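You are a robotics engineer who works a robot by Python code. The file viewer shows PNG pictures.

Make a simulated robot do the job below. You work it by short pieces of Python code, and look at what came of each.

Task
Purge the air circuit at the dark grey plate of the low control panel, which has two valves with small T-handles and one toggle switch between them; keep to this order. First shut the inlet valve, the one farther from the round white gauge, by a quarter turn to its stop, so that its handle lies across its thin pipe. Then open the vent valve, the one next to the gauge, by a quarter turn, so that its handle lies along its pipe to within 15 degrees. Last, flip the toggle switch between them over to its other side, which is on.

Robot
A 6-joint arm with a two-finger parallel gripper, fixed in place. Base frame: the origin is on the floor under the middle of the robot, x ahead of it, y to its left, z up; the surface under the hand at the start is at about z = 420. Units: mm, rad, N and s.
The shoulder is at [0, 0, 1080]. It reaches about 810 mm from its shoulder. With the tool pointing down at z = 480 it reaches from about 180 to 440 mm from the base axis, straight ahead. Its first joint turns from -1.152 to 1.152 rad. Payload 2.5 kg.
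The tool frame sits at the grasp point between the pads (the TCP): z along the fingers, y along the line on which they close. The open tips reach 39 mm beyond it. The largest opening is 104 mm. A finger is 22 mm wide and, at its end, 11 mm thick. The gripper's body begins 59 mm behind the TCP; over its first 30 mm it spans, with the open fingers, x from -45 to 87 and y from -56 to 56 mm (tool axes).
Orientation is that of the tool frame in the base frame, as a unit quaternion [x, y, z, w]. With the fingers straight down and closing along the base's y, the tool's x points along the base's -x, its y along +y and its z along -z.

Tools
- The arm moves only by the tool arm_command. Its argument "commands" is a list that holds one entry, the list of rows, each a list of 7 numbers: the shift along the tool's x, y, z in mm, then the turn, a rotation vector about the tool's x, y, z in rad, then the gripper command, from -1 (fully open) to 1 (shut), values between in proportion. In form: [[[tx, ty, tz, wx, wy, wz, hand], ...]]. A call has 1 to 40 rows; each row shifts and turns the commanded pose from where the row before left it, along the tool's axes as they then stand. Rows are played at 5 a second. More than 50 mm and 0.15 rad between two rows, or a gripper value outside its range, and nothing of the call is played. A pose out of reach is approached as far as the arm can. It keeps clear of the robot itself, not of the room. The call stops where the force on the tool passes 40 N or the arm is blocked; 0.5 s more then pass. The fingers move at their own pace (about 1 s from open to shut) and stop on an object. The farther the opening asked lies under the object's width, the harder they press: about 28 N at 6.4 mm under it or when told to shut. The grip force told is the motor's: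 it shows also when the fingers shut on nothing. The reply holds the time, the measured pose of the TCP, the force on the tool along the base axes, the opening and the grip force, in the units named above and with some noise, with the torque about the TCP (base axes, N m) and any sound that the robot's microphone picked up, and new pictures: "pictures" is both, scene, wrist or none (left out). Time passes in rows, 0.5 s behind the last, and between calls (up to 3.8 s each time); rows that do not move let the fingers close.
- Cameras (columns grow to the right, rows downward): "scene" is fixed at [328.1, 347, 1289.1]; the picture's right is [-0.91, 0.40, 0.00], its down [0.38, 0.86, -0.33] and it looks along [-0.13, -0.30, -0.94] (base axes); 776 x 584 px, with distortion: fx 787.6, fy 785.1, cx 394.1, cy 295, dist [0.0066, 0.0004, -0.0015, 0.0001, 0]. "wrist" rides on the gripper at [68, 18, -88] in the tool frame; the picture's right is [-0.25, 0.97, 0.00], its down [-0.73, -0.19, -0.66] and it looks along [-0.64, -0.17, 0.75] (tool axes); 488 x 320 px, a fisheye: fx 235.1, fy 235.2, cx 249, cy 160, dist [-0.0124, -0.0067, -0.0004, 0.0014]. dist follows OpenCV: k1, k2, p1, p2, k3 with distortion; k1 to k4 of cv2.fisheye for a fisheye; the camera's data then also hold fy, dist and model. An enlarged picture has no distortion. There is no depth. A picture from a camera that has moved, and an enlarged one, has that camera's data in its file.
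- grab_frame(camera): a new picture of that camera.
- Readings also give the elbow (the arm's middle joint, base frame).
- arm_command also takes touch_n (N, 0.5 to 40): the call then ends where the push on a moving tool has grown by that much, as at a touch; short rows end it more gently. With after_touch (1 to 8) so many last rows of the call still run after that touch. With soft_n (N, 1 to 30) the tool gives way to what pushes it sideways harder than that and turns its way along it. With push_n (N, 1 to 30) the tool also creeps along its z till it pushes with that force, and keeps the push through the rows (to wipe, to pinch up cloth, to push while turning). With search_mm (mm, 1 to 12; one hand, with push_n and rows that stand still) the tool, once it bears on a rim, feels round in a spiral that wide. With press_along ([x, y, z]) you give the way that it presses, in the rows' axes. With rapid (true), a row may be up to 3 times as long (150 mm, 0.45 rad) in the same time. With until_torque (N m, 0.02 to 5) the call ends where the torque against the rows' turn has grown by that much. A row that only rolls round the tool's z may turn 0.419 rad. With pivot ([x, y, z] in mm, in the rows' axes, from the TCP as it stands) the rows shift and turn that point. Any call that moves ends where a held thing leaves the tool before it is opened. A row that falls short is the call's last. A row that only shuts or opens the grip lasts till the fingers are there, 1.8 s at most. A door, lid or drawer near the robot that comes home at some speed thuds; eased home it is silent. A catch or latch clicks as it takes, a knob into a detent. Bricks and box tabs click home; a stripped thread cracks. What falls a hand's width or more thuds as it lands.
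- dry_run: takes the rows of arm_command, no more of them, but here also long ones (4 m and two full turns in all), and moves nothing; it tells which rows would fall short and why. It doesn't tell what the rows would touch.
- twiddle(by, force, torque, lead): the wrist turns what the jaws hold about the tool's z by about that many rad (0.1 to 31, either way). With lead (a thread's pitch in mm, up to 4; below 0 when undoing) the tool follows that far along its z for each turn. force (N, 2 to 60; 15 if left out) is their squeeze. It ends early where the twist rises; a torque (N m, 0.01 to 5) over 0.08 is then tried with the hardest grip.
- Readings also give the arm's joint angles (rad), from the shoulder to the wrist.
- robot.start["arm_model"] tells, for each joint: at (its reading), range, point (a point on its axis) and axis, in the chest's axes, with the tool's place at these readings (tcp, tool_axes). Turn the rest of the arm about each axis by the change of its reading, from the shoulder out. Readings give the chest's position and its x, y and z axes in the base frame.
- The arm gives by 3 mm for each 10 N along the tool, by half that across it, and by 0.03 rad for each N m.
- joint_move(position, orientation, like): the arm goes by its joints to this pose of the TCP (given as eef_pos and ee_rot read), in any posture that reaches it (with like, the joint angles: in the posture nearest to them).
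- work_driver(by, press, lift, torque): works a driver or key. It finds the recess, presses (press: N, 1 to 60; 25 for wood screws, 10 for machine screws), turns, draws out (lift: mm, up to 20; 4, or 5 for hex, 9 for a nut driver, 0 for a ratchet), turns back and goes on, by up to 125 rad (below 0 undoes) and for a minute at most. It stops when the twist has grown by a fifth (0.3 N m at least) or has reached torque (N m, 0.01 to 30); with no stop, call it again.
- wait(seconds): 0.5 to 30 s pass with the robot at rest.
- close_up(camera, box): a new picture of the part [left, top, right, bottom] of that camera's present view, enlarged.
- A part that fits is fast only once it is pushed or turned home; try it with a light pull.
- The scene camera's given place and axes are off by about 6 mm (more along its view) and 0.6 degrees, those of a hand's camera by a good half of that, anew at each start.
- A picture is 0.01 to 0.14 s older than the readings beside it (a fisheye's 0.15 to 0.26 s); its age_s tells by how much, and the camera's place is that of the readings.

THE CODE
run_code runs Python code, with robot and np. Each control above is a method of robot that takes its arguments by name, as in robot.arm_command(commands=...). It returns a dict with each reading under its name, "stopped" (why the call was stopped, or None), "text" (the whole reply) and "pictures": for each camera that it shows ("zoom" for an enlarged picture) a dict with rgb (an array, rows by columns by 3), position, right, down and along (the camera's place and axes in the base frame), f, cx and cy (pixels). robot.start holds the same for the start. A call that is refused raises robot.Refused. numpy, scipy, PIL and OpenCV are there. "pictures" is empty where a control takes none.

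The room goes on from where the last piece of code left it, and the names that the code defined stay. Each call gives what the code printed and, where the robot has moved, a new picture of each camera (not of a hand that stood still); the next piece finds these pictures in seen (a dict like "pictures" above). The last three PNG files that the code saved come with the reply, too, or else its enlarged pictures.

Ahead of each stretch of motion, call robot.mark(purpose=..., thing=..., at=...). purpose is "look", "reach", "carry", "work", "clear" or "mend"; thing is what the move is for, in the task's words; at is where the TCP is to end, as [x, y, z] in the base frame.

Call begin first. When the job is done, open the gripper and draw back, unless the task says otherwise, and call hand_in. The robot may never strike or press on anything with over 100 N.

Request:
begin()

```text
The code runs in /workdir/runs/start0.
clock: 0.0
eef_pos: [278.0, 351.3, 690.5]
ee_rot: [0.0, 1.0, 0.001, 0.0]
ft_force: [0.1, -0.6, 0.2]
moment: [-0.01, -0.01, 0.0]
opening: 103.9
finger_force: 0.1
joint angles: [-0.901, 1.3, 0.0, 1.471, -0.103, 0.426, 0.789]
elbow: [203.4, 254.4, 1141.4]
chest position: [-1.9, 0.1, 1080.4]
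chest axes: [[1.0, 0.0, 0.0], [0.0, 1.0, 0.0], [0.0, 0.0, 1.0]]
at 0 s; pictures: scene, wrist
```

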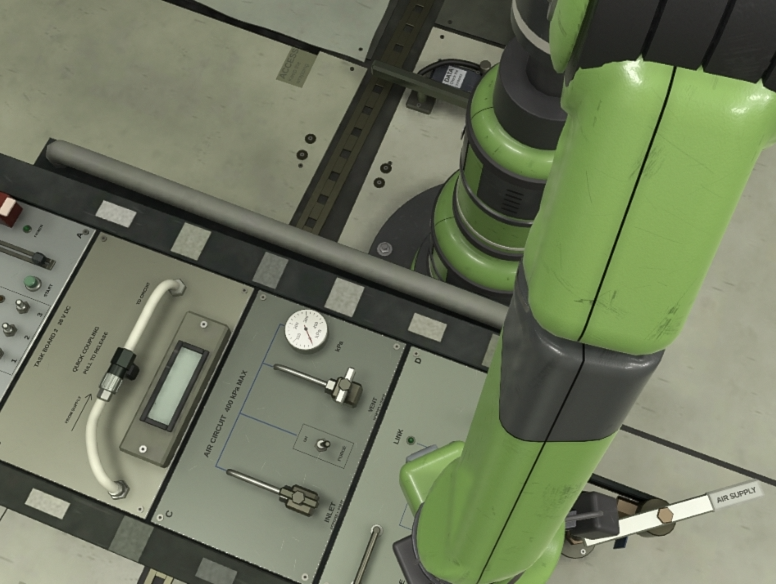

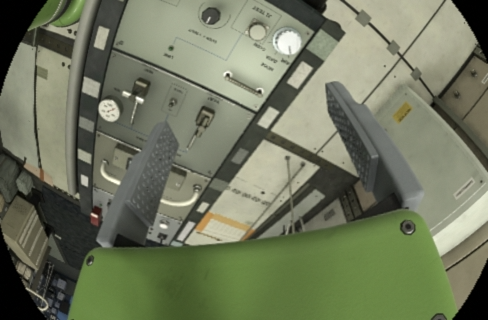

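```python
print(robot.start['text'])
print(robot.start['arm_model'])
for k,v in robot.start['pictures'].items():
    print(k,{a:b for a,b in v.items() if a!='rgb'})
z1=robot.close_up(camera='scene',box=[190,290,430,570])
z2=robot.close_up(camera='scene',box=[260,340,390,440])
z3=robot.close_up(camera='scene',box=[220,440,350,540])
for z in (z1,z2,z3):
    print({a:b for a,b in z['pictures']['zoom'].items() if a!='rgb'}, z['pictures']['zoom']['rgb'].shape)
```

```text
clock: 0.0
eef_pos: [278.0, 351.3, 690.5]
ee_rot: [0.0, 1.0, 0.001, 0.0]
ft_force: [0.1, -0.6, 0.2]
moment: [-0.01, -0.01, 0.0]
opening: 103.9
finger_force: 0.1
joint angles: [-0.901, 1.3, 0.0, 1.471, -0.103, 0.426, 0.789]
elbow: [203.4, 254.4, 1141.4]
chest position: [-1.9, 0.1, 1080.4]
chest axes: [[1.0, 0.0, 0.0], [0.0, 1.0, 0.0], [0.0, 0.0, 1.0]]
{'at': [-0.90007, 1.30079, 0.0, 1.47096, -0.10385, 0.42603, 0.78819], 'range': [[-1.11701, 1.11701], [-1.46608, 2.05949], [0.0, 0.0], [0.03491, 2.56563], [-2.86234, 2.86234], [-2.86234, 2.86234], [-3.00197, 3.00197]], 'point': [[0.0, 0.0, -115.0], [0.0, 0.0, 0.0], [59.3, 74.7, 26.4], [202.2, 254.9, 61.7], [237.5, 299.3, -9.0], [278.7, 351.3, -180.2], [278.7, 351.5, -244.2]], 'axis': [[0.0, 0.0, -1.0], [-0.7834, 0.6216, 0.0], [0.0, 0.0, 0.0], [-0.7834, 0.6216, 0.0], [0.2247, 0.2832, -0.9324], [-0.6143, 0.6114, -0.4988], [-0.0001, 0.0022, -1.0]], 'slides': [False, False, False, False, False, False, False], 'tcp': [278.7, 351.8, -388.7], 'tool_axes': [[-1.0, -0.0004, 0.0001], [-0.0004, 1.0, 0.0022], [-0.0001, 0.0022, -1.0]]}
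scene {'position': array([ 328.1,  347. , 1289.1]), 'right': array([-0.9145,  0.4046,  0.    ]), 'down': array([ 0.3819,  0.8631, -0.3306]), 'along': array([-0.1338, -0.3024, -0.9438]), 'f': 787.6, 'cx': 394.1, 'cy': 295.0, 'fy': 785.1, 'dist': array([ 0.0066,  0.0004, -0.0015,  0.0001,  0.    ]), 'model': 'radial', 'age_s': 0.056}
wrist {'position': array([209.9, 369. , 780.7]), 'right': array([0.2524, 0.9676, 0.0017]), 'down': array([ 0.7291, -0.1913,  0.6572]), 'along': array([ 0.6362, -0.1646, -0.7538]), 'f': 235.1, 'cx': 249.0, 'cy': 160.0, 'fy': 235.2, 'dist': array([-0.0124, -0.0067, -0.0004,  0.0014]), 'model': 'fisheye', 'age_s': 0.218}
{'position': array([ 328.1,  347. , 1289.1]), 'right': array([-0.9145,  0.4046,  0.    ]), 'down': array([ 0.3819,  0.8631, -0.3306]), 'along': array([-0.1338, -0.3024, -0.9438]), 'f': 1635.2, 'cx': 562.5, 'cy': 10.2, 'age_s': 0.056} (584, 776, 3)
{'position': array([ 328.1,  347. , 1289.1]), 'right': array([-0.9145,  0.4046,  0.    ]), 'down': array([ 0.3819,  0.8631, -0.3306]), 'along': array([-0.1338, -0.3024, -0.9438]), 'f': 4577.5, 'cx': 789.7, 'cy': -262.4, 'age_s': 0.056} (584, 776, 3)
{'position': array([ 328.1,  347. , 1289.1]), 'right': array([-0.9145,  0.4046,  0.    ]), 'down': array([ 0.3819,  0.8631, -0.3306]), 'along': array([-0.1338, -0.3024, -0.9438]), 'f': 4577.5, 'cx': 1022.2, 'cy': -846.0, 'age_s': 0.056} (584, 776, 3)
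at 0 s; pictures: 002_zoom.png, 003_zoom.png, 004_zoom.png
```

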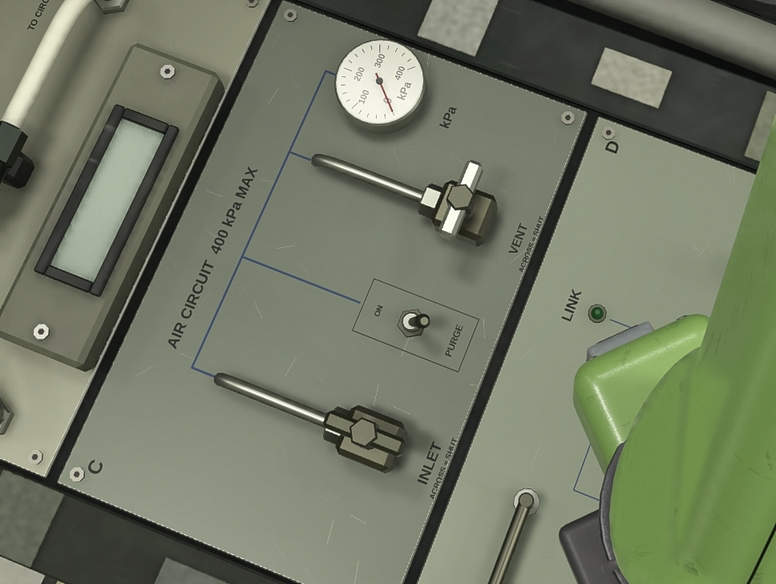

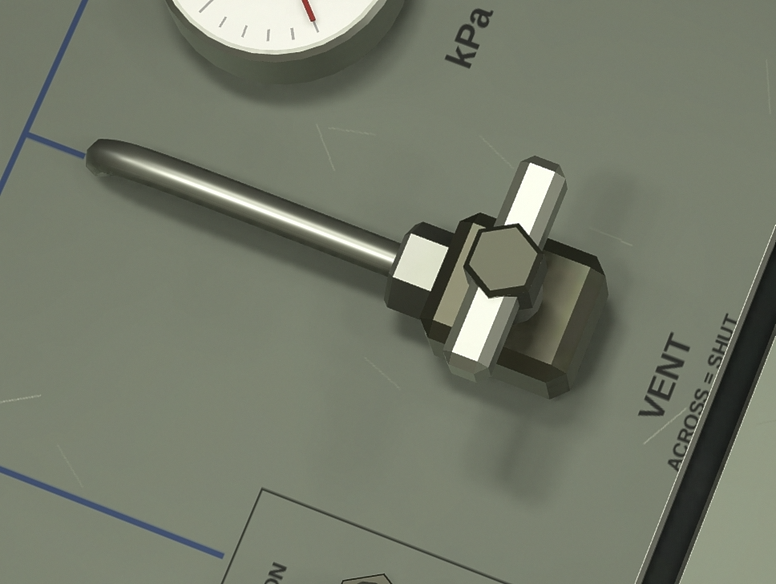

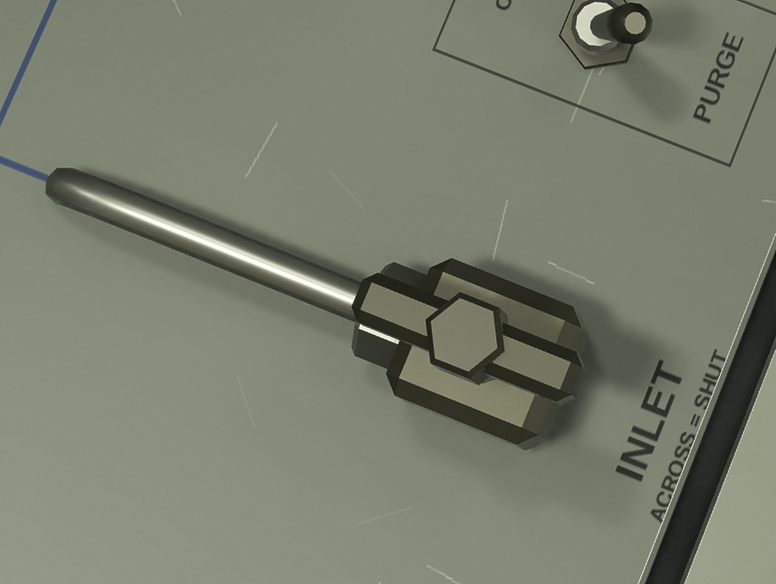

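```python
w1=robot.close_up(camera='wrist',box=[90,50,250,170])
w2=robot.close_up(camera='wrist',box=[150,80,240,150])
z4=robot.close_up(camera='scene',box=[275,400,385,490])
for z in (w1,w2,z4):
    print({a:b for a,b in z['pictures']['zoom'].items() if a!='rgb'}, z['pictures']['zoom']['rgb'].shape)
```

```text
{'position': array([209.9, 369. , 780.7]), 'right': array([0.2524, 0.9676, 0.0017]), 'down': array([ 0.7291, -0.1913,  0.6572]), 'along': array([ 0.6362, -0.1646, -0.7538]), 'f': 537.8, 'cx': 485.4, 'cy': 398.0, 'age_s': 0.218} (488, 488, 3)
{'position': array([209.9, 369. , 780.7]), 'right': array([0.2524, 0.9676, 0.0017]), 'down': array([ 0.7291, -0.1913,  0.6572]), 'along': array([ 0.6362, -0.1646, -0.7538]), 'f': 1130.4, 'cx': 531.2, 'cy': 482.4, 'age_s': 0.218} (488, 488, 3)
{'position': array([ 328.1,  347. , 1289.1]), 'right': array([-0.9145,  0.4046,  0.    ]), 'down': array([ 0.3819,  0.8631, -0.3306]), 'along': array([-0.1338, -0.3024, -0.9438]), 'f': 5087.9, 'cx': 802.2, 'cy': -681.0, 'age_s': 0.056} (584, 776, 3)
at 0 s; pictures: 005_zoom.png, 006_zoom.png, 007_zoom.png
```

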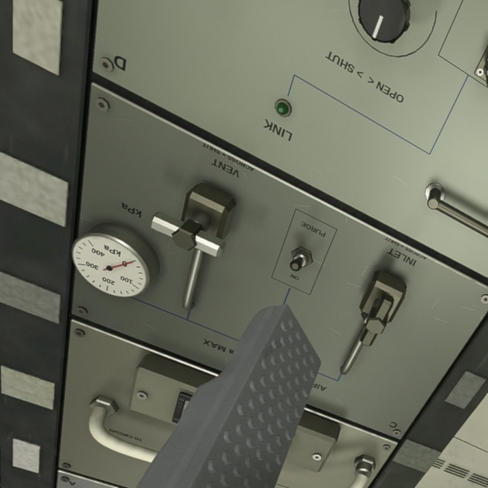

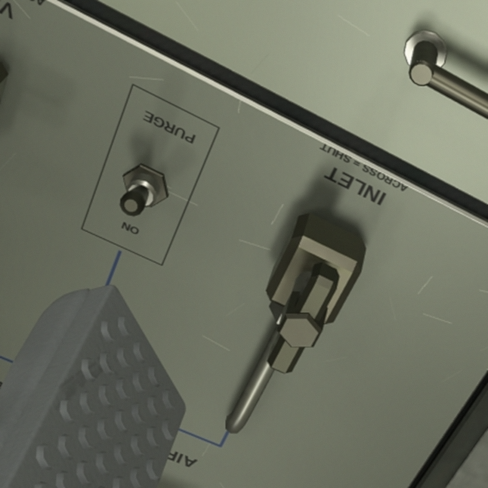

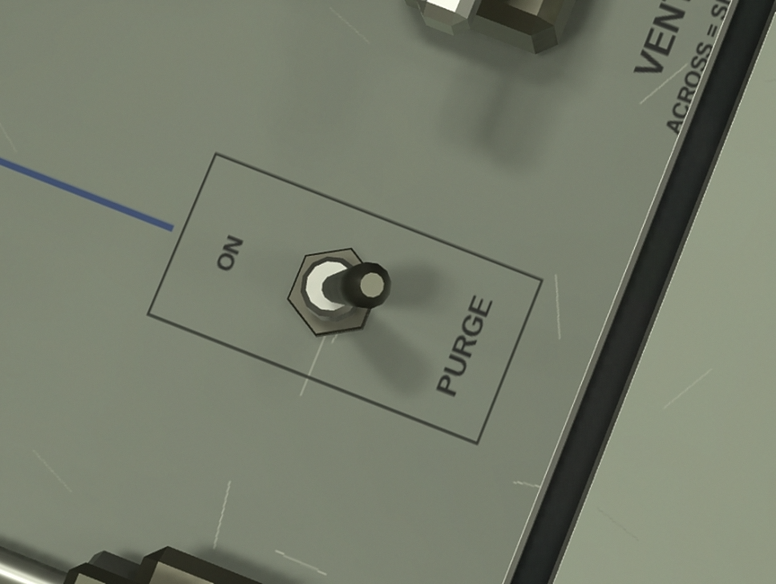

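```python
def P(z): return z['pictures']['zoom']
def ray(c,u,v):
    d=c['along']+c['right']*(u-c['cx'])/c['f']+c['down']*(v-c['cy'])/c.get('fy',c['f'])
    return np.array(c['position']),d/np.linalg.norm(d)
def tri(*rs):
    A=np.zeros((3,3));b=np.zeros(3)
    for o,d in rs:
        M=np.eye(3)-np.outer(d,d);A+=M;b+=M@o
    p=np.linalg.solve(A,b)
    return p,[float(np.linalg.norm(np.cross(p-o,d))) for o,d in rs]
def onz(r,z):
    o,d=r; return o+d*(z-o[2])/d[2]
np.set_printoptions(precision=3,suppress=True)
pts={
'inlet top':((z3,464,334),(w2,301,331)),
'vent top':((z2,503,260),(w1,184,239)),
'toggle tip':((z4,372,285),(w2,131,206)),
'rect ON vent':((z4,216,153),(w2,82,228)),
'rect ON inlet':((z4,148,314),(w2,162,265)),
'rect P vent':((z4,542,280),(w2,132,85)),
'rect P inlet':((z4,478,443),(w2,219,128)),
'screw D':((z1,568,118),(w1,103,104)),
'screw C':((z1,77,474),(w1,397,433)),
'screw gauge':((z1,290,15),(w1,82,310)),
'gauge':((z1,379,81),(w1,109,268)),
'blue corner':((z1,192,368),(w2,221,445)),
'link':((z1,597,313),(w1,283,107)),
}
res={}
for k,(a,b) in pts.items():
    res[k]=tri(ray(P(a[0]),*a[1:]),ray(P(b[0]),*b[1:]))
    print(k,*res[k])
```

```text
inlet top [388.964 244.748 470.682] [0.6119679672278241, 0.6119679672278191]
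vent top [300.936 155.993 470.239] [0.39247282136647055, 0.3924728213665629]
toggle tip [341.665 203.808 452.974] [0.3843818989800026, 0.38438189898009884]
rect ON vent [358.1   166.649 420.43 ] [0.39146569232200257, 0.3914656923220279]
rect ON inlet [378.628 187.453 420.97 ] [0.3187692699907347, 0.31876926999064137]
rect P vent [315.408 209.321 422.66 ] [0.20169174067774415, 0.20169174067783735]
rect P inlet [335.802 230.033 422.445] [0.2850275025314674, 0.2850275025313521]
screw D [228.213 127.94  421.948] [0.45550867163712405, 0.4555086716371199]
screw C [534.028 198.824 421.482] [0.4737545164498815, 0.4737545164498143]
screw gauge [346.607   9.301 419.819] [0.43113769096398125, 0.4311376909639217]
gauge [315.372  71.965 439.726] [0.2960458044893919, 0.29604580448949697]
blue corner [462.546 171.515 419.391] [0.18633376146861208, 0.1863337614687027]
link [257.168 231.48  422.046] [0.1777438274520041, 0.17774382745207565]
at 0 s; pictures: none, as the robot has not moved
```

```python
from scipy.spatial.transform import Rotation as R
w3=robot.close_up(camera='wrist',box=[115,65,175,125])
print({a:b for a,b in P(w3).items() if a!='rgb'})
st=robot.start
def Rdown(yaw_deg):
    # tool pointing down, tool y at azimuth yaw
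    a=np.radians(yaw_deg)
    y=np.array([np.cos(a),np.sin(a),0]);z=np.array([0,0,-1.]);x=np.cross(y,z)
    return R.from_matrix(np.c_[x,y,z])
def row(p0,R0,p1,R1,g):
    return list(R0.inv().apply(np.array(p1)-np.array(p0)))+list((R0.inv()*R1).as_rotvec())+[g]
p0=np.array(st['eef_pos']);R0=R.from_quat(st['ee_rot'])
for z in (500,494,490):
    p1=[389,244.7,540];p2=[389,244.7,z]
    rows=[row(p0,R0,p1,Rdown(45),0),row(p1,Rdown(45),p2,Rdown(45),0),row(p2,Rdown(45),p2,Rdown(-50),0)]
    print(z,robot.dry_run(commands=[rows])['text'])
```

```text
{'position': array([209.9, 369. , 780.7]), 'right': array([0.252, 0.968, 0.002]), 'down': array([ 0.729, -0.191,  0.657]), 'along': array([ 0.636, -0.165, -0.754]), 'f': 1338.6, 'cx': 927.5, 'cy': 676.3, 'age_s': 0.218}
500 every row is in reach
494 every row is in reach
490 every row is in reach
at 0 s; pictures: scene, wrist, 008_zoom.png
```

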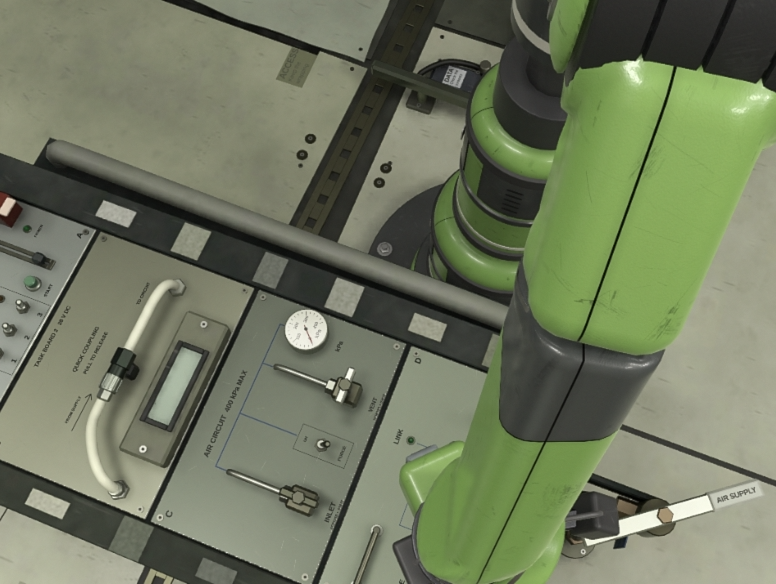

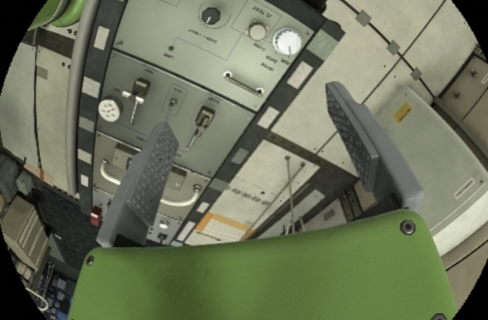

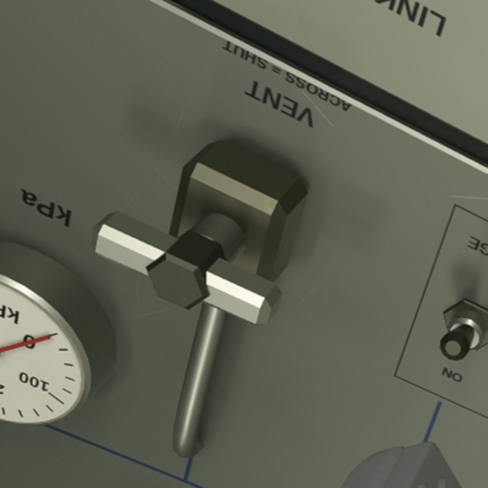

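```python
pts2={
'vent top':((z2,504,260),(w3,176,284)),
'bar end gauge side':((z2,540,168),(w3,100,241)),
'bar end toggle side':((z2,464,358),(w3,259,309)),
'body top corner gauge':((z2,590,267),(w3,192,176)),
'body top corner toggle':((z2,551,364),(w3,273,214)),
'toggle tip':((z4,372,285),(w3,452,349)),
}
for k,(a,b) in pts2.items():
    res[k]=tri(ray(P(a[0]),*a[1:]),ray(P(b[0]),*b[1:]))
    print(k,*res[k])
am=st['arm_model']
chest=np.array([-1.9,0.1,1080.4])
def fk(q):
    Rr=R.identity();t=np.zeros(3)
    for i in range(7):
        ax=np.array(am['axis'][i])
        if np.linalg.norm(ax)==0: continue
        r=R.from_rotvec(ax/np.linalg.norm(ax)*(q[i]-am['at'][i]));pt=np.array(am['point'][i])
        t=t+Rr.apply(pt-r.apply(pt));Rr=Rr*r
    return Rr.apply(am['tcp'])+t+chest, Rr*R.from_matrix(np.array(am['tool_axes']).T)
from scipy.optimize import least_squares
def ik(p,Rt,q0=am['at']):
    def f(q):
        a,b=fk(q);return np.r_[a-p,200*(b*Rt.inv()).as_rotvec(),q[2]]
    s=least_squares(f,q0);return s.x,np.linalg.norm(s.fun)
for p,y in (([389,244.7,540],45),([389,244.7,494],45),([389,244.7,494],-45),([301,156,494],-45),([301,156,494],45),([346,198,484],45),([346,198,484],90)):
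    print(p,y,*ik(np.array(p),Rdown(y)))
```

```text
vent top [300.907 156.643 472.5  ] [0.4697752230042966, 0.4697752230042991]
bar end gauge side [288.068 142.265 467.667] [0.4969453884766102, 0.49694538847666797]
bar end toggle side [314.057 168.813 466.423] [0.10519748238147097, 0.1051974823815132]
body top corner gauge [285.617 157.412 442.417] [0.48445699780446017, 0.4844569978045049]
body top corner toggle [299.526 171.463 442.142] [0.5339595393751716, 0.5339595393752731]
toggle tip [341.538 203.718 453.308] [0.1950110591307361, 0.19501105913083633]
[389, 244.7, 540] 45 [-0.559  1.806 -0.     0.866 -0.139  0.544  1.206] 1.2644277678155948e-13
[389, 244.7, 494] 45 [-0.559  2.043  0.     0.477 -0.187  0.723  1.158] 2.7162952772189047e-13
[389, 244.7, 494] -45 [-0.559  2.043  0.     0.477 -0.187  0.723  2.728] 1.8579693293017921e-13
[301, 156, 494] -45 [-0.475  1.82   0.     1.321 -0.038  0.001  2.869] 5.697503012120373e-13
[301, 156, 494] 45 [-0.475  1.82  -0.     1.321 -0.039  0.001  1.299] 4.1451931969988556e-13
[346, 198, 484] 45 [-0.517  1.907 -0.     0.967 -0.078  0.309  1.225] 2.288777963196872e-13
[346, 198, 484] 90 [-0.517  1.907 -0.     0.967 -0.078  0.309  0.439] 3.6823115580091883e-13
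at 0 s; pictures: none, as the robot has not moved
```

```python
def G(w): return 1-2*w/104.
def path_rows(p0,R0,p1,R1,g0,g1,n,via=None):
    p0=np.array(p0,float);p1=np.array(p1,float)
    rv=(R0.inv()*R1).as_rotvec();rows=[];pp,Rp=p0,R0
    for i in range(1,n+1):
        t=i/n;s=t*t*(3-2*t)
        p=p0+(p1-p0)*s if via is None else (1-s)**2*p0+2*s*(1-s)*np.array(via)+s*s*p1
        Rn=R0*R.from_rotvec(rv*s)
        rows.append([float(x) for x in row(pp,Rp,p,Rn,g0+(g1-g0)*min(1,1.3*t))]);pp,Rp=p,Rn
    return rows
tgt=[389,244.7,530]
robot.mark(purpose='reach',thing='inlet valve T-handle',at=tgt)
rows=path_rows(p0,R0,tgt,Rdown(45),-1,G(36),12,via=[375,258,620])
r=robot.arm_command(commands=[rows]);print(r['text'])
cp,cR=np.array(tgt,float),Rdown(45)
```

```text
clock: 3.0
eef_pos: [389.9, 244.5, 530.7]
ee_rot: [0.384, 0.923, -0.001, -0.003]
ft_force: [1.1, 0.5, -0.3]
moment: [0.01, -0.02, 0.0]
opening: 37.7
finger_force: 0.1
joint angles: [-0.56, 1.843, 0.0, 0.81, -0.14, 0.571, 1.197]
elbow: [262.3, 166.9, 965.6]
joints allow a turn about the tool's z of: [1.745, -4.189]
chest position: [-1.9, 0.1, 1080.4]
chest axes: [[1.0, 0.0, 0.0], [0.0, 1.0, 0.0], [0.0, 0.0, 1.0]]
at 3 s; pictures: scene, wrist
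```

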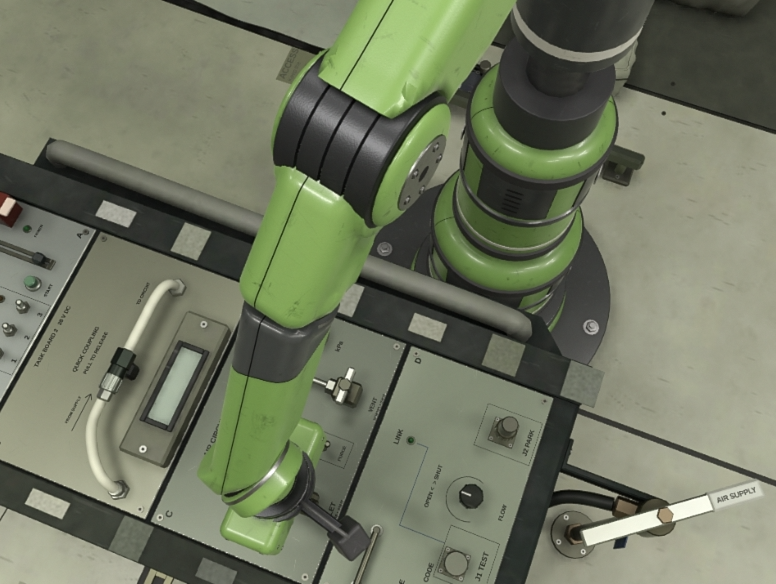

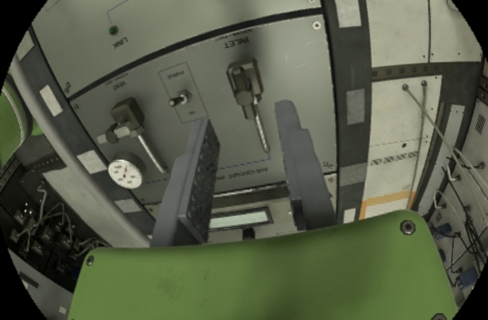

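```python
w4=robot.close_up(camera='wrist',box=[185,45,305,165])
w5=robot.close_up(camera='wrist',box=[85,85,165,165])
w6=robot.close_up(camera='wrist',box=[148,58,218,128])
def proj(c,p):
    d=np.array(p)-c['position'];z=d@c['along']
    return np.array([c['cx']+c['f']*(d@c['right'])/z,c['cy']+c['f']*(d@c['down'])/z])
for w in (w4,w5,w6): print({a:b for a,b in P(w).items() if a!='rgb'})
print(proj(P(w4),res['inlet top'][0]),proj(P(w5),res['vent top'][0]),proj(P(w6),res['toggle tip'][0]))
pm=np.array(r['eef_pos']);Rm=R.from_quat(r['ee_rot'])
for sx in (-11,0,11):
    for sy in (-1,1):
        print(sx,sy,proj(P(w4),pm+Rm.apply([sx,sy*37.7/2,39])))
```

```text
{'position': array([354.8, 307.3, 620. ]), 'right': array([ 0.864,  0.503, -0.005]), 'down': array([ 0.383, -0.652,  0.654]), 'along': array([ 0.326, -0.567, -0.756]), 'f': 851.9, 'cx': 260.9, 'cy': 468.8, 'age_s': 0.194}
{'position': array([354.8, 307.3, 620. ]), 'right': array([ 0.864,  0.503, -0.005]), 'down': array([ 0.383, -0.652,  0.654]), 'along': array([ 0.326, -0.567, -0.756]), 'f': 946.1, 'cx': 841.8, 'cy': 424.0, 'age_s': 0.194}
{'position': array([354.8, 307.3, 620. ]), 'right': array([ 0.864,  0.503, -0.005]), 'down': array([ 0.383, -0.652,  0.654]), 'along': array([ 0.326, -0.567, -0.756]), 'f': 1344.8, 'cx': 667.3, 'cy': 673.0, 'age_s': 0.194}
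[254.335 234.767] [200.259 323.959] [199.571 325.521]
-11 -1 [170.689 369.015]
-11 1 [377.051 323.49 ]
0 -1 [150.34  317.808]
0 1 [366.047 267.756]
11 -1 [127.961 261.49 ]
11 1 [353.894 206.199]
at 3 s; pictures: 015_zoom.png, 016_zoom.png, 017_zoom.png
```

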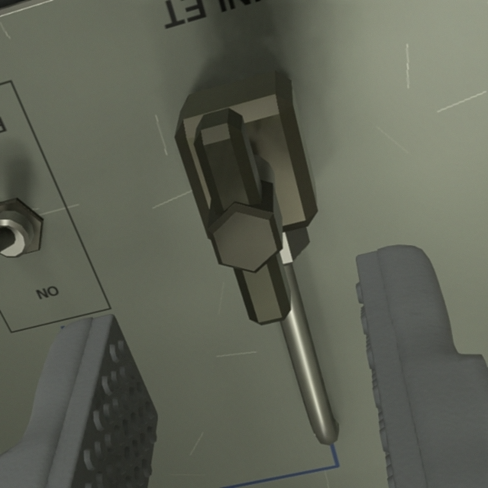

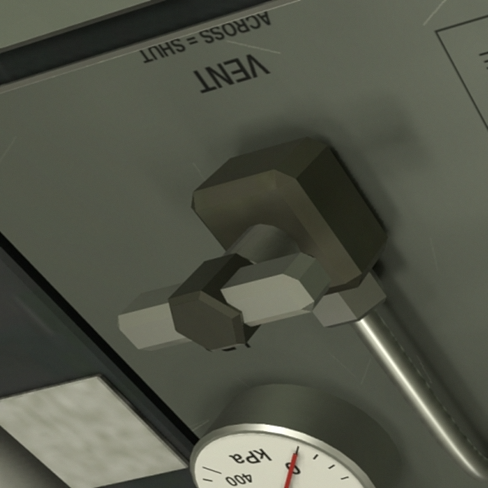

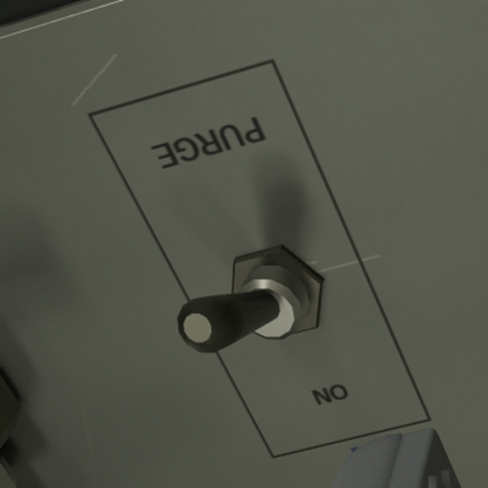

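```python
def toolray(c,u,v,p,Rr):
    o,d=ray(c,u,v);return Rr.inv().apply(o-p),Rr.inv().apply(d)
def ony(r_,y):
    o,d=r_;return o+d*(y-o[1])/d[1]
print('open L near',ony(toolray(P(w2),114,286,p0,R0),-52),'far',ony(toolray(P(w2),186,410,p0,R0),-52))
print('now L near',ony(toolray(P(w4),112,315,pm,Rm),-18.85),'far',ony(toolray(P(w4),158,418,pm,Rm),-18.85))
print('now R near',toolray(P(w4),357,255,pm,Rm))
def sh(r_,dy): return r_[0]+np.array([0,dy,0]),r_[1]
print(tri(sh(toolray(P(w2),114,286,p0,R0),52),sh(toolray(P(w4),112,315,pm,Rm),18.85)))
print(tri(sh(toolray(P(w2),186,410,p0,R0),52),sh(toolray(P(w4),158,418,pm,Rm),18.85)))
print(tri(sh(toolray(P(w4),357,255,pm,Rm),-18.85),sh(toolray(P(w4),112,315,pm,Rm),18.85)))
w7=robot.close_up(camera='wrist',box=[140,80,350,260])
w8=robot.close_up(camera='wrist',box=[170,105,240,175])
w9=robot.close_up(camera='wrist',box=[255,85,325,155])
```

```text
open L near [  8.746 -52.     33.517] far [-11.576 -52.     33.529]
now L near [ 11.709 -18.85   20.95 ] far [ -8.772 -18.85   21.725]
now R near (array([ 69.712,  19.001, -89.048]), array([-0.464, -0.008,  0.886]))
(array([ 0.707, -7.894, 45.888]), [1.9355281719202997, 1.9355281719202988])
(array([-18.844,  -5.234,  40.24 ]), [2.551904384855568, 2.551904384855567])
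(array([10.493, -0.896, 23.631]), [0.17463533455448443, 0.17463533455449257])
at 3 s; pictures: 018_zoom.png, 019_zoom.png, 020_zoom.png
```

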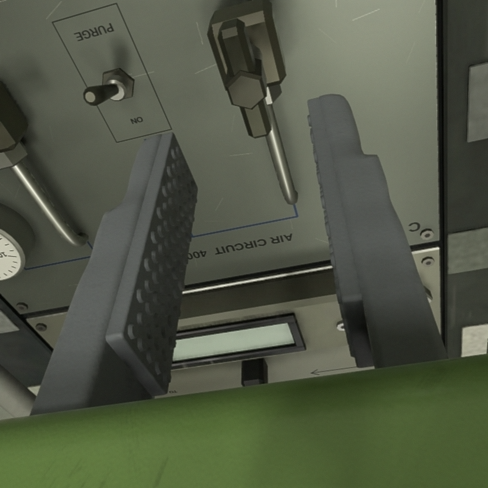

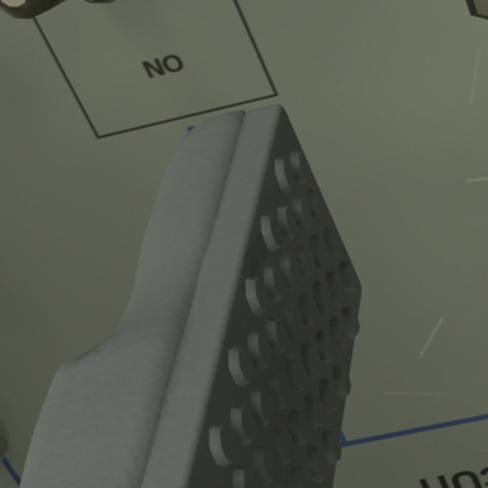

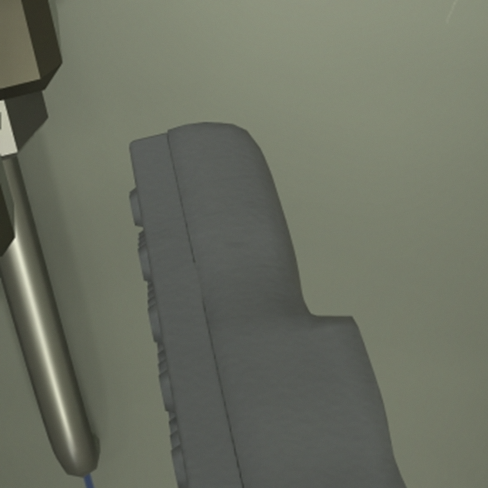

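```python
import cv2
from PIL import Image
cw=st['pictures']['wrist']
Ct=np.array([68,18,-88.]);Mt=R0.inv().as_matrix()@np.c_[cw['right'],cw['down'],cw['along']]
print(Mt, Rm.inv().as_matrix()@np.c_[P(w4)['right'],P(w4)['down'],P(w4)['along']])
def nrm(c,u,v):
    if c.get('model')=='fisheye':
        K=np.array([[c['f'],0,c['cx']],[0,c['fy'],c['cy']],[0,0,1]])
        x=cv2.fisheye.undistortPoints(np.array([[[u,v]]],float),K,np.array(c['dist']))[0,0]
        return np.array([x[0],x[1],1])
    return np.array([(u-c['cx'])/c['f'],(v-c['cy'])/c['f'],1])
def tr(c,u,v):
    d=Mt@nrm(c,u,v);return Ct,d/np.linalg.norm(d)
Image.fromarray(cw['rgb'][60:140,300:380]).resize((800,800),Image.BICUBIC).save('a.png')
for n,rr in (('open L',tr(P(w2),114,286)),('open R',tr(cw,326.5,83)),('now L',tr(P(w8),283,105)),('now R',tr(P(w9),129,142)),('open L far',tr(P(w2),186,410)),('now L far',tr(P(w8),362,288))):
    d=rr[1]/rr[1][2];print(n,d,[Ct+d*(88+z) for z in (25,32,39)])
```

```text
[[-0.252 -0.729 -0.636]
 [ 0.968 -0.19  -0.166]
 [ 0.    -0.658  0.753]] [[-0.252 -0.729 -0.636]
 [ 0.968 -0.19  -0.165]
 [-0.    -0.657  0.754]]
open L [-0.48  -0.565  1.   ] [array([ 13.772, -45.845,  25.   ]), array([ 10.413, -49.8  ,  32.   ]), array([  7.054, -53.755,  39.   ])]
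open R [-0.474  0.25   1.   ] [array([14.412, 46.235, 25.   ]), array([11.092, 47.984, 32.   ]), array([ 7.773, 49.733, 39.   ])]
now L [-0.527 -0.342  1.   ] [array([  8.402, -20.614,  25.   ]), array([  4.71 , -23.006,  32.   ]), array([  1.018, -25.398,  39.   ])]
now R [-0.525 -0.012  1.   ] [array([ 8.671, 16.62 , 25.   ]), array([ 4.996, 16.534, 32.   ]), array([ 1.321, 16.449, 39.   ])]
open L far [-0.644 -0.565  1.   ] [array([ -4.788, -45.839,  25.   ]), array([ -9.297, -49.794,  32.   ]), array([-13.806, -53.748,  39.   ])]
now L far [-0.706 -0.341  1.   ] [array([-11.754, -20.562,  25.   ]), array([-16.695, -22.951,  32.   ]), array([-21.635, -25.34 ,  39.   ])]
at 3 s; pictures: a.png
```

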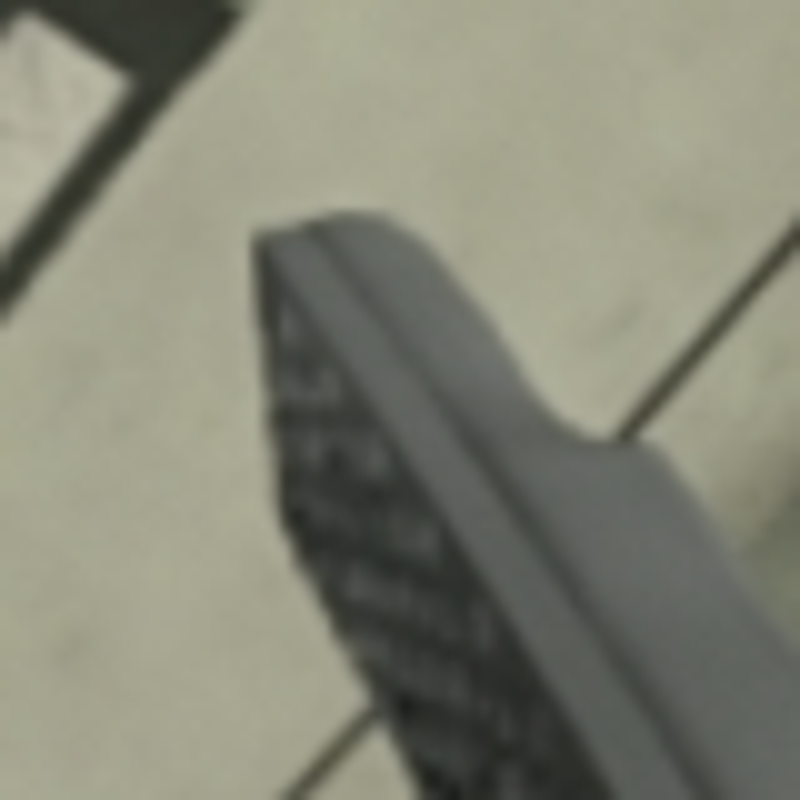

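```python
print(w4['text']);print(w9['text']);print(P(w9)['position'],seen['wrist']['position'])
obs={
'inlet':[(z3,465,335),(w2,301,331),(w4,246,237)],
'vent':[(z2,504,260),(w3,176,284),(w5,207,321)],
'tip':[(z4,372,285),(w2,131,206),(w3,452,349),(w6,197,327)],
'r1':[(z4,216,153),(w2,82,228),(w3,395,375),(w6,273,457),(w8,98,137)],
'r2':[(z4,148,314),(w2,162,265),(w6,430,419),(w8,277,95)],
'r3':[(z4,542,280),(w2,132,85),(w3,455,205),(w6,90,115)],
'r4':[(z4,478,443),(w2,219,128),(w6,273,61)],
'sD':[(z1,568,118),(w1,103,104)],
'sC':[(z1,77,474),(w1,397,433)],
'sG':[(z1,290,15),(w1,82,310)],
'blue':[(z1,192,368),(w2,221,445),(w4,338,465)],
'link':[(z1,597,313),(w1,283,107)],
}
fing=[(P(w2),114,286,1,-1),(cw,325.2,83.2,1,1),(P(w2),186,410,-1,-1),(cw,327.6,111.5,-1,1)]
def isscene(c): return c['position'][2]>1200
def corr(c,x):
    M=np.c_[c['right'],c['down'],c['along']]
    e=x[6:12] if isscene(c) else x[:6]
    M2=M@R.from_rotvec(e[3:]).as_matrix()
    c2=dict(c);c2.update(position=np.array(c['position'])+M@e[:3],right=M2[:,0],down=M2[:,1],along=M2[:,2]);return c2
def bundle(obs):
    keys=list(obs)
    x0=np.r_[np.zeros(12),10.5,np.concatenate([tri(*[ray(P(z),u,v) for z,u,v in obs[k]])[0] for k in keys])]
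    def f(x):
        e=[x[:3]/2.5,x[3:6]/0.004,x[6:9]/5,x[9:12]/0.007]
        for i,k in enumerate(keys):
            p=x[13+3*i:16+3*i]
            for z,u,v in obs[k]:
                o,d=ray(corr(P(z),x),u,v);e.append(np.cross(p-o,d)/0.4)
        for c,u,v,sx,sy in fing:
            o=Ct+Mt@x[:3];d=Mt@R.from_rotvec(x[3:6]).apply(nrm(c,u,v));d/=np.linalg.norm(d)
            e.append(np.cross(np.array([sx*x[12],sy*52,39])-o,d)/0.4)
        zs=np.array([x[15+3*keys.index(k)] for k in ('r1','r2','r3','r4','blue')]);e.append((zs-zs.mean())/0.3)
        zs=np.array([x[15+3*keys.index(k)] for k in ('sD','sC','sG')]);e.append((zs-zs.mean())/0.5)
        return np.concatenate(e)
    s=least_squares(f,x0,x_scale='jac')
    print('cost',s.cost,len(s.fun),s.x[:13])
    cov=np.linalg.inv(s.jac.T@s.jac);sd=np.sqrt(np.diag(cov))
    out={k:s.x[13+3*i:16+3*i] for i,k in enumerate(keys)}
    for i,k in enumerate(keys): print(k,out[k],sd[13+3*i:16+3*i])
    return s.x,out
X,PT=bundle(obs)
```

```text
3.62 times; it has an f, cx and cy of its own
6.42 times; it has an f, cx and cy of its own
[354.8 307.3 620. ] [354.8 307.3 620. ]
cost 10.924567788051524 143 [ 1.482 -2.331 -3.775 -0.001  0.     0.003  0.14  -0.461 -5.51  -0.
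  0.002  0.    10.343]
inlet [388.184 245.987 467.886] [0.492 0.615 1.509]
vent [299.115 156.473 468.257] [0.441 0.714 1.043]
tip [340.304 204.37  449.59 ] [0.361 0.635 1.271]
r1 [356.742 167.145 417.597] [0.322 0.729 1.282]
r2 [377.694 187.984 417.643] [0.319 0.678 1.298]
r3 [313.873 209.785 417.7  ] [0.382 0.593 1.273]
r4 [334.63  230.78  417.685] [0.376 0.543 1.292]
sD [225.385 127.915 418.033] [0.641 1.041 1.64 ]
sC [534.795 199.31  418.263] [0.878 0.913 1.655]
sG [344.701   8.897 417.755] [0.648 1.435 1.644]
blue [462.05  172.229 417.593] [0.504 0.803 1.303]
link [254.883 232.414 417.397] [0.521 0.785 2.251]
at 3 s; pictures: none, as the robot has not moved
```

```python
print('cam tcp',P(w4)['position']-Rm.apply(Ct),'fk',fk([-0.56,1.843,0,0.81,-0.14,0.571,1.197])[0])
hub=np.array([388.2,245.3,461.0])
rad=np.array([hub[0],hub[1],0]);rad/=np.linalg.norm(rad)
def lean(deg,az):
    # fingers point outward along azimuth az
    a=np.radians(az);d=np.array([np.cos(a),np.sin(a),0])
    return R.from_rotvec(np.cross([0,0,-1],d)*np.radians(deg))
for L in (0,1.5,2.5,3.5):
    out=[]
    for yaw in (45,0,-45,-50):
        Rt=lean(L,32)*Rdown(yaw);p=hub-Rt.apply([0,0,16.5])
        out.append((p,Rt));print(L,yaw,p,ik(p,Rt)[0])
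    rows=[row(cp,cR,*out[0],0.3)]+[row(*out[i],*out[i+1],0.3) for i in range(3)]
    print(robot.dry_run(commands=[rows])['text'])
```

```text
cam tcp [389.41  246.42  531.752] fk [387.995 245.269 531.239]
0 45 [388.2 245.3 477.5] [-0.561  2.198  0.     0.183 -0.23   0.874  1.117]
0 0 [388.2 245.3 477.5] [-0.561  2.198 -0.     0.183 -0.23   0.874  1.902]
0 -45 [388.2 245.3 477.5] [-0.561  2.198  0.     0.183 -0.23   0.874  2.688]
0 -50 [388.2 245.3 477.5] [-0.561  2.198  0.     0.183 -0.23   0.874  2.775]
would fall short: row 1, 2, 3, 4 (row 1: joint 2 at its end (1 is at the shoulder); short by 10.0 mm and 0.0 rad; no clear posture reaches the last pose from here; it does with the tool turned by [0.332, -0.401, 0.0] rad about the base axes)
1.5 45 [387.834 245.071 477.494] [-0.561  2.166 -0.     0.265 -0.207  0.796  1.139]
1.5 0 [387.834 245.071 477.494] [-0.561  2.166  0.     0.264 -0.208  0.796  1.925]
1.5 -45 [387.834 245.071 477.494] [-0.561  2.166  0.     0.265 -0.208  0.796  2.71 ]
1.5 -50 [387.834 245.071 477.494] [-0.561  2.166  0.     0.265 -0.208  0.796  2.797]
would fall short: row 1, 2, 3, 4 (row 1: joint 2 at its end (1 is at the shoulder); short by 6.0 mm and 0.0 rad; no clear posture reaches the last pose from here; it does with the tool turned by [0.332, -0.401, 0.0] rad about the base axes)
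2.5 45 [387.59  244.919 477.484] [-0.561  2.111  0.     0.396 -0.177  0.686  1.17 ]
2.5 0 [387.59  244.919 477.484] [-0.561  2.112 -0.     0.396 -0.177  0.686  1.955]
2.5 -45 [387.59  244.919 477.484] [-0.561  2.111 -0.     0.396 -0.177  0.686  2.741]
2.5 -50 [387.59  244.919 477.484] [-0.561  2.111 -0.     0.396 -0.177  0.686  2.828]
would fall short: row 2, 3 (row 2: joint 2 at its end (1 is at the shoulder); short by 3.0 mm and 0.593 rad; no clear posture reaches the last pose from here; it does with the tool turned by [0.332, -0.401, 0.0] rad about the base axes)
3.5 45 [387.346 244.766 477.469] [-0.561  2.082  0.     0.471 -0.157  0.611  1.19 ]
3.5 0 [387.346 244.766 477.469] [-0.561  2.082  0.     0.471 -0.157  0.611  1.976]
3.5 -45 [387.346 244.766 477.469] [-0.561  2.082  0.     0.471 -0.157  0.611  2.761]
3.5 -50 [387.346 244.766 477.469] [-0.561  2.082 -0.     0.471 -0.157  0.611  2.848]
every row is in reach
at 3 s; pictures: scene, wrist
```

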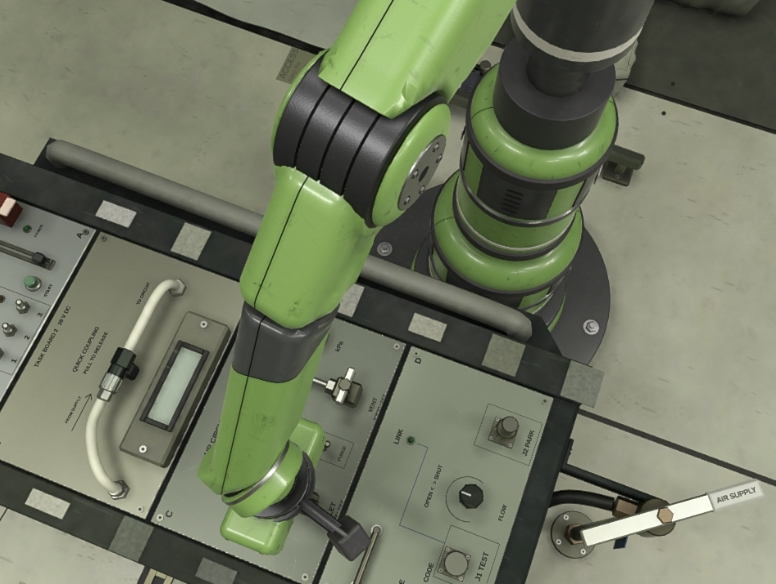

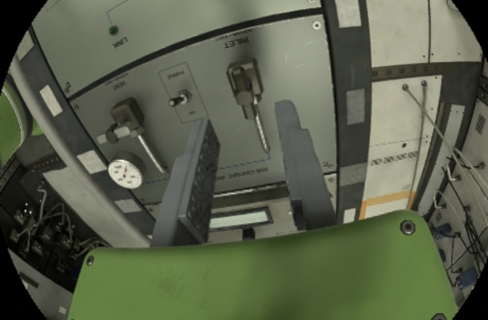

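```python
hub=np.array([387.8,244.7,461.0])
Rt=lean(4.5,32)*Rdown(45);pt=hub-Rt.apply([0,0,17])
robot.mark(purpose='reach',thing='inlet valve T-handle',at=pt.tolist())
rows=path_rows(cp,cR,pt,Rt,G(36),G(36),8)
r=robot.arm_command(commands=[rows],touch_n=8);print(r['text'])
cp,cR=pt,Rt
wa=robot.close_up(camera='wrist',box=[185,70,305,190])
c=corr(P(wa),X);print(P(wa)['position']-R.from_quat(r['ee_rot']).apply(Ct),proj(c,PT['inlet']))
```

```text
clock: 5.6
eef_pos: [387.7, 244.1, 478.5]
ee_rot: [0.382, 0.923, 0.032, 0.021]
ft_force: [-0.2, -0.1, 0.2]
moment: [0.01, -0.01, 0.01]
opening: 37.7
finger_force: 0.0
joint angles: [-0.56, 2.046, 0.0, 0.562, -0.127, 0.534, 1.206]
elbow: [237.3, 149.1, 902.9]
joints allow a turn about the tool's z of: [1.745, -4.189]
chest position: [-1.9, 0.1, 1080.4]
chest axes: [[1.0, 0.0, 0.0], [0.0, 1.0, 0.0], [0.0, 0.0, 1.0]]
[386.47  245.307 479.879] [257.877 296.706]
at 6 s; pictures: scene, wrist, 027_zoom.png
```

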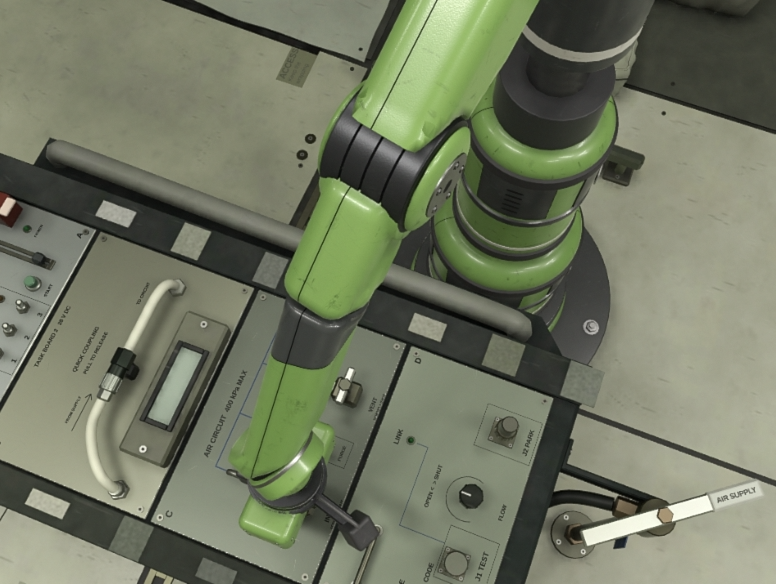

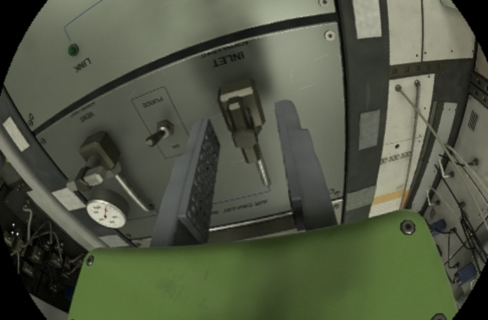

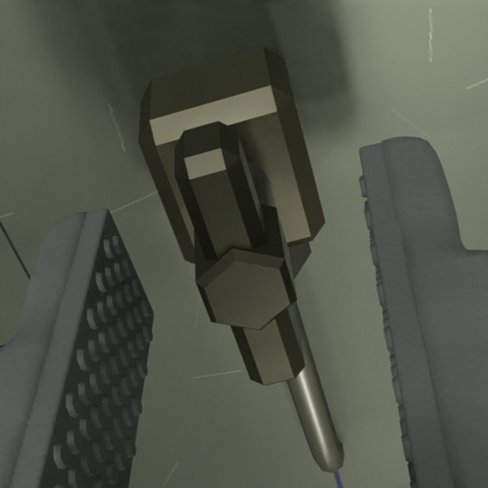

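```python
wb=robot.close_up(camera='wrist',box=[120,82,200,162])
wc=robot.close_up(camera='wrist',box=[58,128,138,208])
print(P(wa)['position'],P(wb)['position'],P(wc)['position'])
```

```text
[345.5 302.3 568. ] [345.5 302.3 568. ] [345.5 302.3 568. ]
at 6 s; pictures: 029_zoom.png, 030_zoom.png
```

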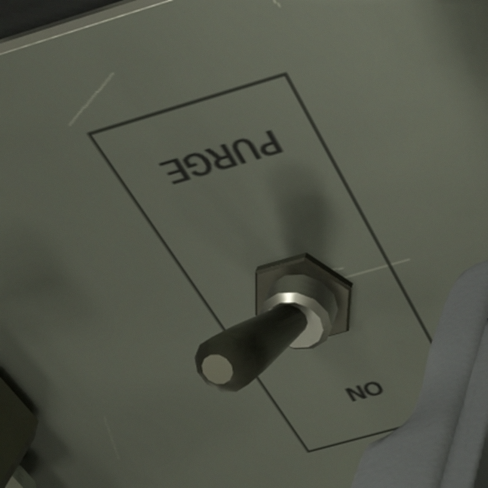

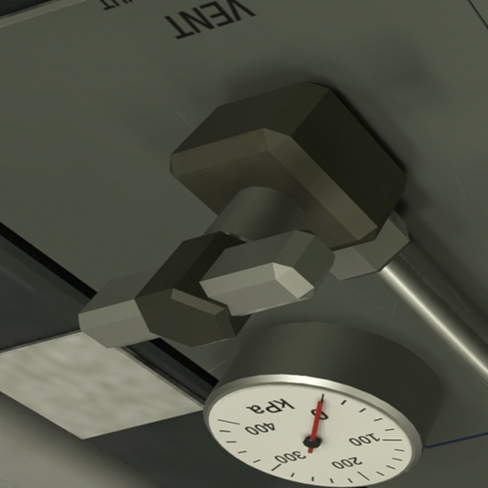

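```python
obs['inlet'].append((wa,247.3,289.5))
obs['vent'].append((wc,182,317))
obs['tip'].append((wb,217,369))
obs['r1'].append((wb,308,451));obs['r3'].append((wb,89,134));obs['r4'].append((wb,287,74))
def bundle2(obs,verbose=True):
    keys=list(obs)
    views=sorted({tuple(P(z)['position']) for k in keys for z,_,_ in obs[k] if not isscene(P(z))},key=lambda t:-t[2])
    n=13+3*len(keys)
    x0=np.r_[np.zeros(12),10.5,np.concatenate([tri(*[ray(P(z),u,v) for z,u,v in obs[k]])[0] for k in keys]),np.zeros(6*len(views))]
    def cam(c,x):
        c2=corr(c,x)
        if not isscene(c):
            j=views.index(tuple(c['position']));e=x[n+6*j:n+6*j+6];Q=R.from_rotvec(e[3:]).as_matrix()
            c2.update(position=c2['position']+e[:3],right=Q@c2['right'],down=Q@c2['down'],along=Q@c2['along'])
        return c2
    fn=[nrm(c,u,v) for c,u,v,_,_ in fing]
    def f(x):
        e=[x[:3]/2.5,x[3:6]/0.004,x[6:9]/5,x[9:12]/0.007,x[n:]/np.tile([.6,.6,.6,.003,.003,.003],len(views))]
        for i,k in enumerate(keys):
            p=x[13+3*i:16+3*i]
            for z,u,v in obs[k]:
                o,d=ray(cam(P(z),x),u,v);e.append(np.cross(p-o,d)/(1.2*np.linalg.norm(p-o)/P(z)['f']))
        for (c,u,v,sx,sy),nn in zip(fing,fn):
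            o=Ct+Mt@x[:3];d=Mt@R.from_rotvec(x[3:6]).apply(nn);d/=np.linalg.norm(d)
            e.append(np.cross(np.array([sx*x[12],sy*52,39])-o,d)/0.4)
        zs=np.array([x[15+3*keys.index(k)] for k in ('r1','r2','r3','r4','blue')]);e.append((zs-zs.mean())/0.2)
        zs=np.array([x[15+3*keys.index(k)] for k in ('sD','sC','sG')]);e.append((zs-zs.mean())/0.5)
        return np.concatenate(e)
    s=least_squares(f,x0,x_scale='jac')
    print('cost',s.cost,len(s.fun),s.x[:13]);print(s.x[n:].reshape(-1,6))
    out={k:s.x[13+3*i:16+3*i] for i,k in enumerate(keys)}
    def intool(c,p):
        c2=cam(c,s.x);M=np.c_[c2['right'],c2['down'],c2['along']]
        return Ct+Mt@s.x[:3]+Mt@R.from_rotvec(s.x[3:6]).apply(M.T@(p-c2['position']))
    return s.x,out,intool,lambda c:cam(c,s.x)
X,PT,intool,camf=bundle2(obs)
for k in PT: print(k,PT[k])
print('hub top in tool',intool(P(wa),PT['inlet']),'hub mid',intool(P(wa),PT['inlet']-[0,0,7]))
def trc(c,u,v):
    d=Mt@R.from_rotvec(X[3:6]).apply(nrm(c,u,v));return Ct+Mt@X[:3],d/np.linalg.norm(d)
def onx(r_,x):
    o,d=r_;return o+d*(x-o[0])/d[0]
print(onx(trc(P(w8),283,105),X[12]),onx(trc(P(w9),129,142),X[12]),onx(trc(P(w8),362,288),-X[12]))
```

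```text
cost 13.185932188837773 179 [ 1.795 -2.056 -3.913  0.    -0.002  0.004  0.025  0.863 -5.113  0.001
  0.004  0.002 10.345]
[[-0.186  0.129 -0.263  0.001 -0.001 -0.001]
 [-0.283 -0.323 -0.457  0.     0.001 -0.   ]
 [ 0.454  0.16   0.655 -0.001  0.     0.002]]
inlet [387.458 245.775 467.279]
vent [298.146 156.558 467.646]
tip [339.533 204.366 448.985]
r1 [355.853 167.141 417.294]
r2 [376.809 187.969 417.348]
r3 [312.986 209.93  417.418]
r4 [333.829 230.799 417.382]
sD [224.356 127.997 417.297]
sC [533.833 198.844 417.36 ]
sG [343.606   8.714 417.249]
blue [460.984 172.145 417.336]
link [254.129 232.496 416.387]
hub top in tool [-0.092 -0.072 13.251] hub mid [ 0.    -0.575 20.233]
[ 10.345 -19.106  26.835] [10.345 19.237 27.017] [-10.345 -19.106  26.742]
at 6 s; pictures: none, as the robot has not moved
```

```python
d=np.array([0,-0.5,3.0]);pt=cp+cR.apply(d)
robot.mark(purpose='reach',thing='inlet valve T-handle',at=pt.tolist())
rows=[[0,-0.25,1.5,0,0,0,G(28)],[0,-0.25,1.5,0,0,0,G(18)],[0,0,0,0,0,0,1],[0,0,0,0,0,0,1]]
r=robot.arm_command(commands=[rows]);print(r['text']);cp=pt
wd=robot.close_up(camera='wrist',box=[185,70,305,190])
```

```text
clock: 7.0
eef_pos: [388.3, 243.9, 476.4]
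ee_rot: [0.384, 0.923, 0.03, 0.022]
ft_force: [2.8, 2.3, -0.2]
mean force: [2.89, 1.89, 0.16]
moment: [-0.12, 0.13, -0.01]
opening: 16.0
finger_force: 27.8
joint angles: [-0.562, 2.066, 0.0, 0.518, -0.145, 0.562, 1.208]
elbow: [235.5, 148.9, 899.4]
joints allow a turn about the tool's z of: [1.745, -4.189]
chest position: [-1.8, 0.1, 1080.4]
chest axes: [[1.0, 0.0, -0.0001], [0.0, 1.0, 0.0], [0.0001, 0.0, 1.0]]
at 7 s; pictures: scene, wrist, 032_zoom.png
```

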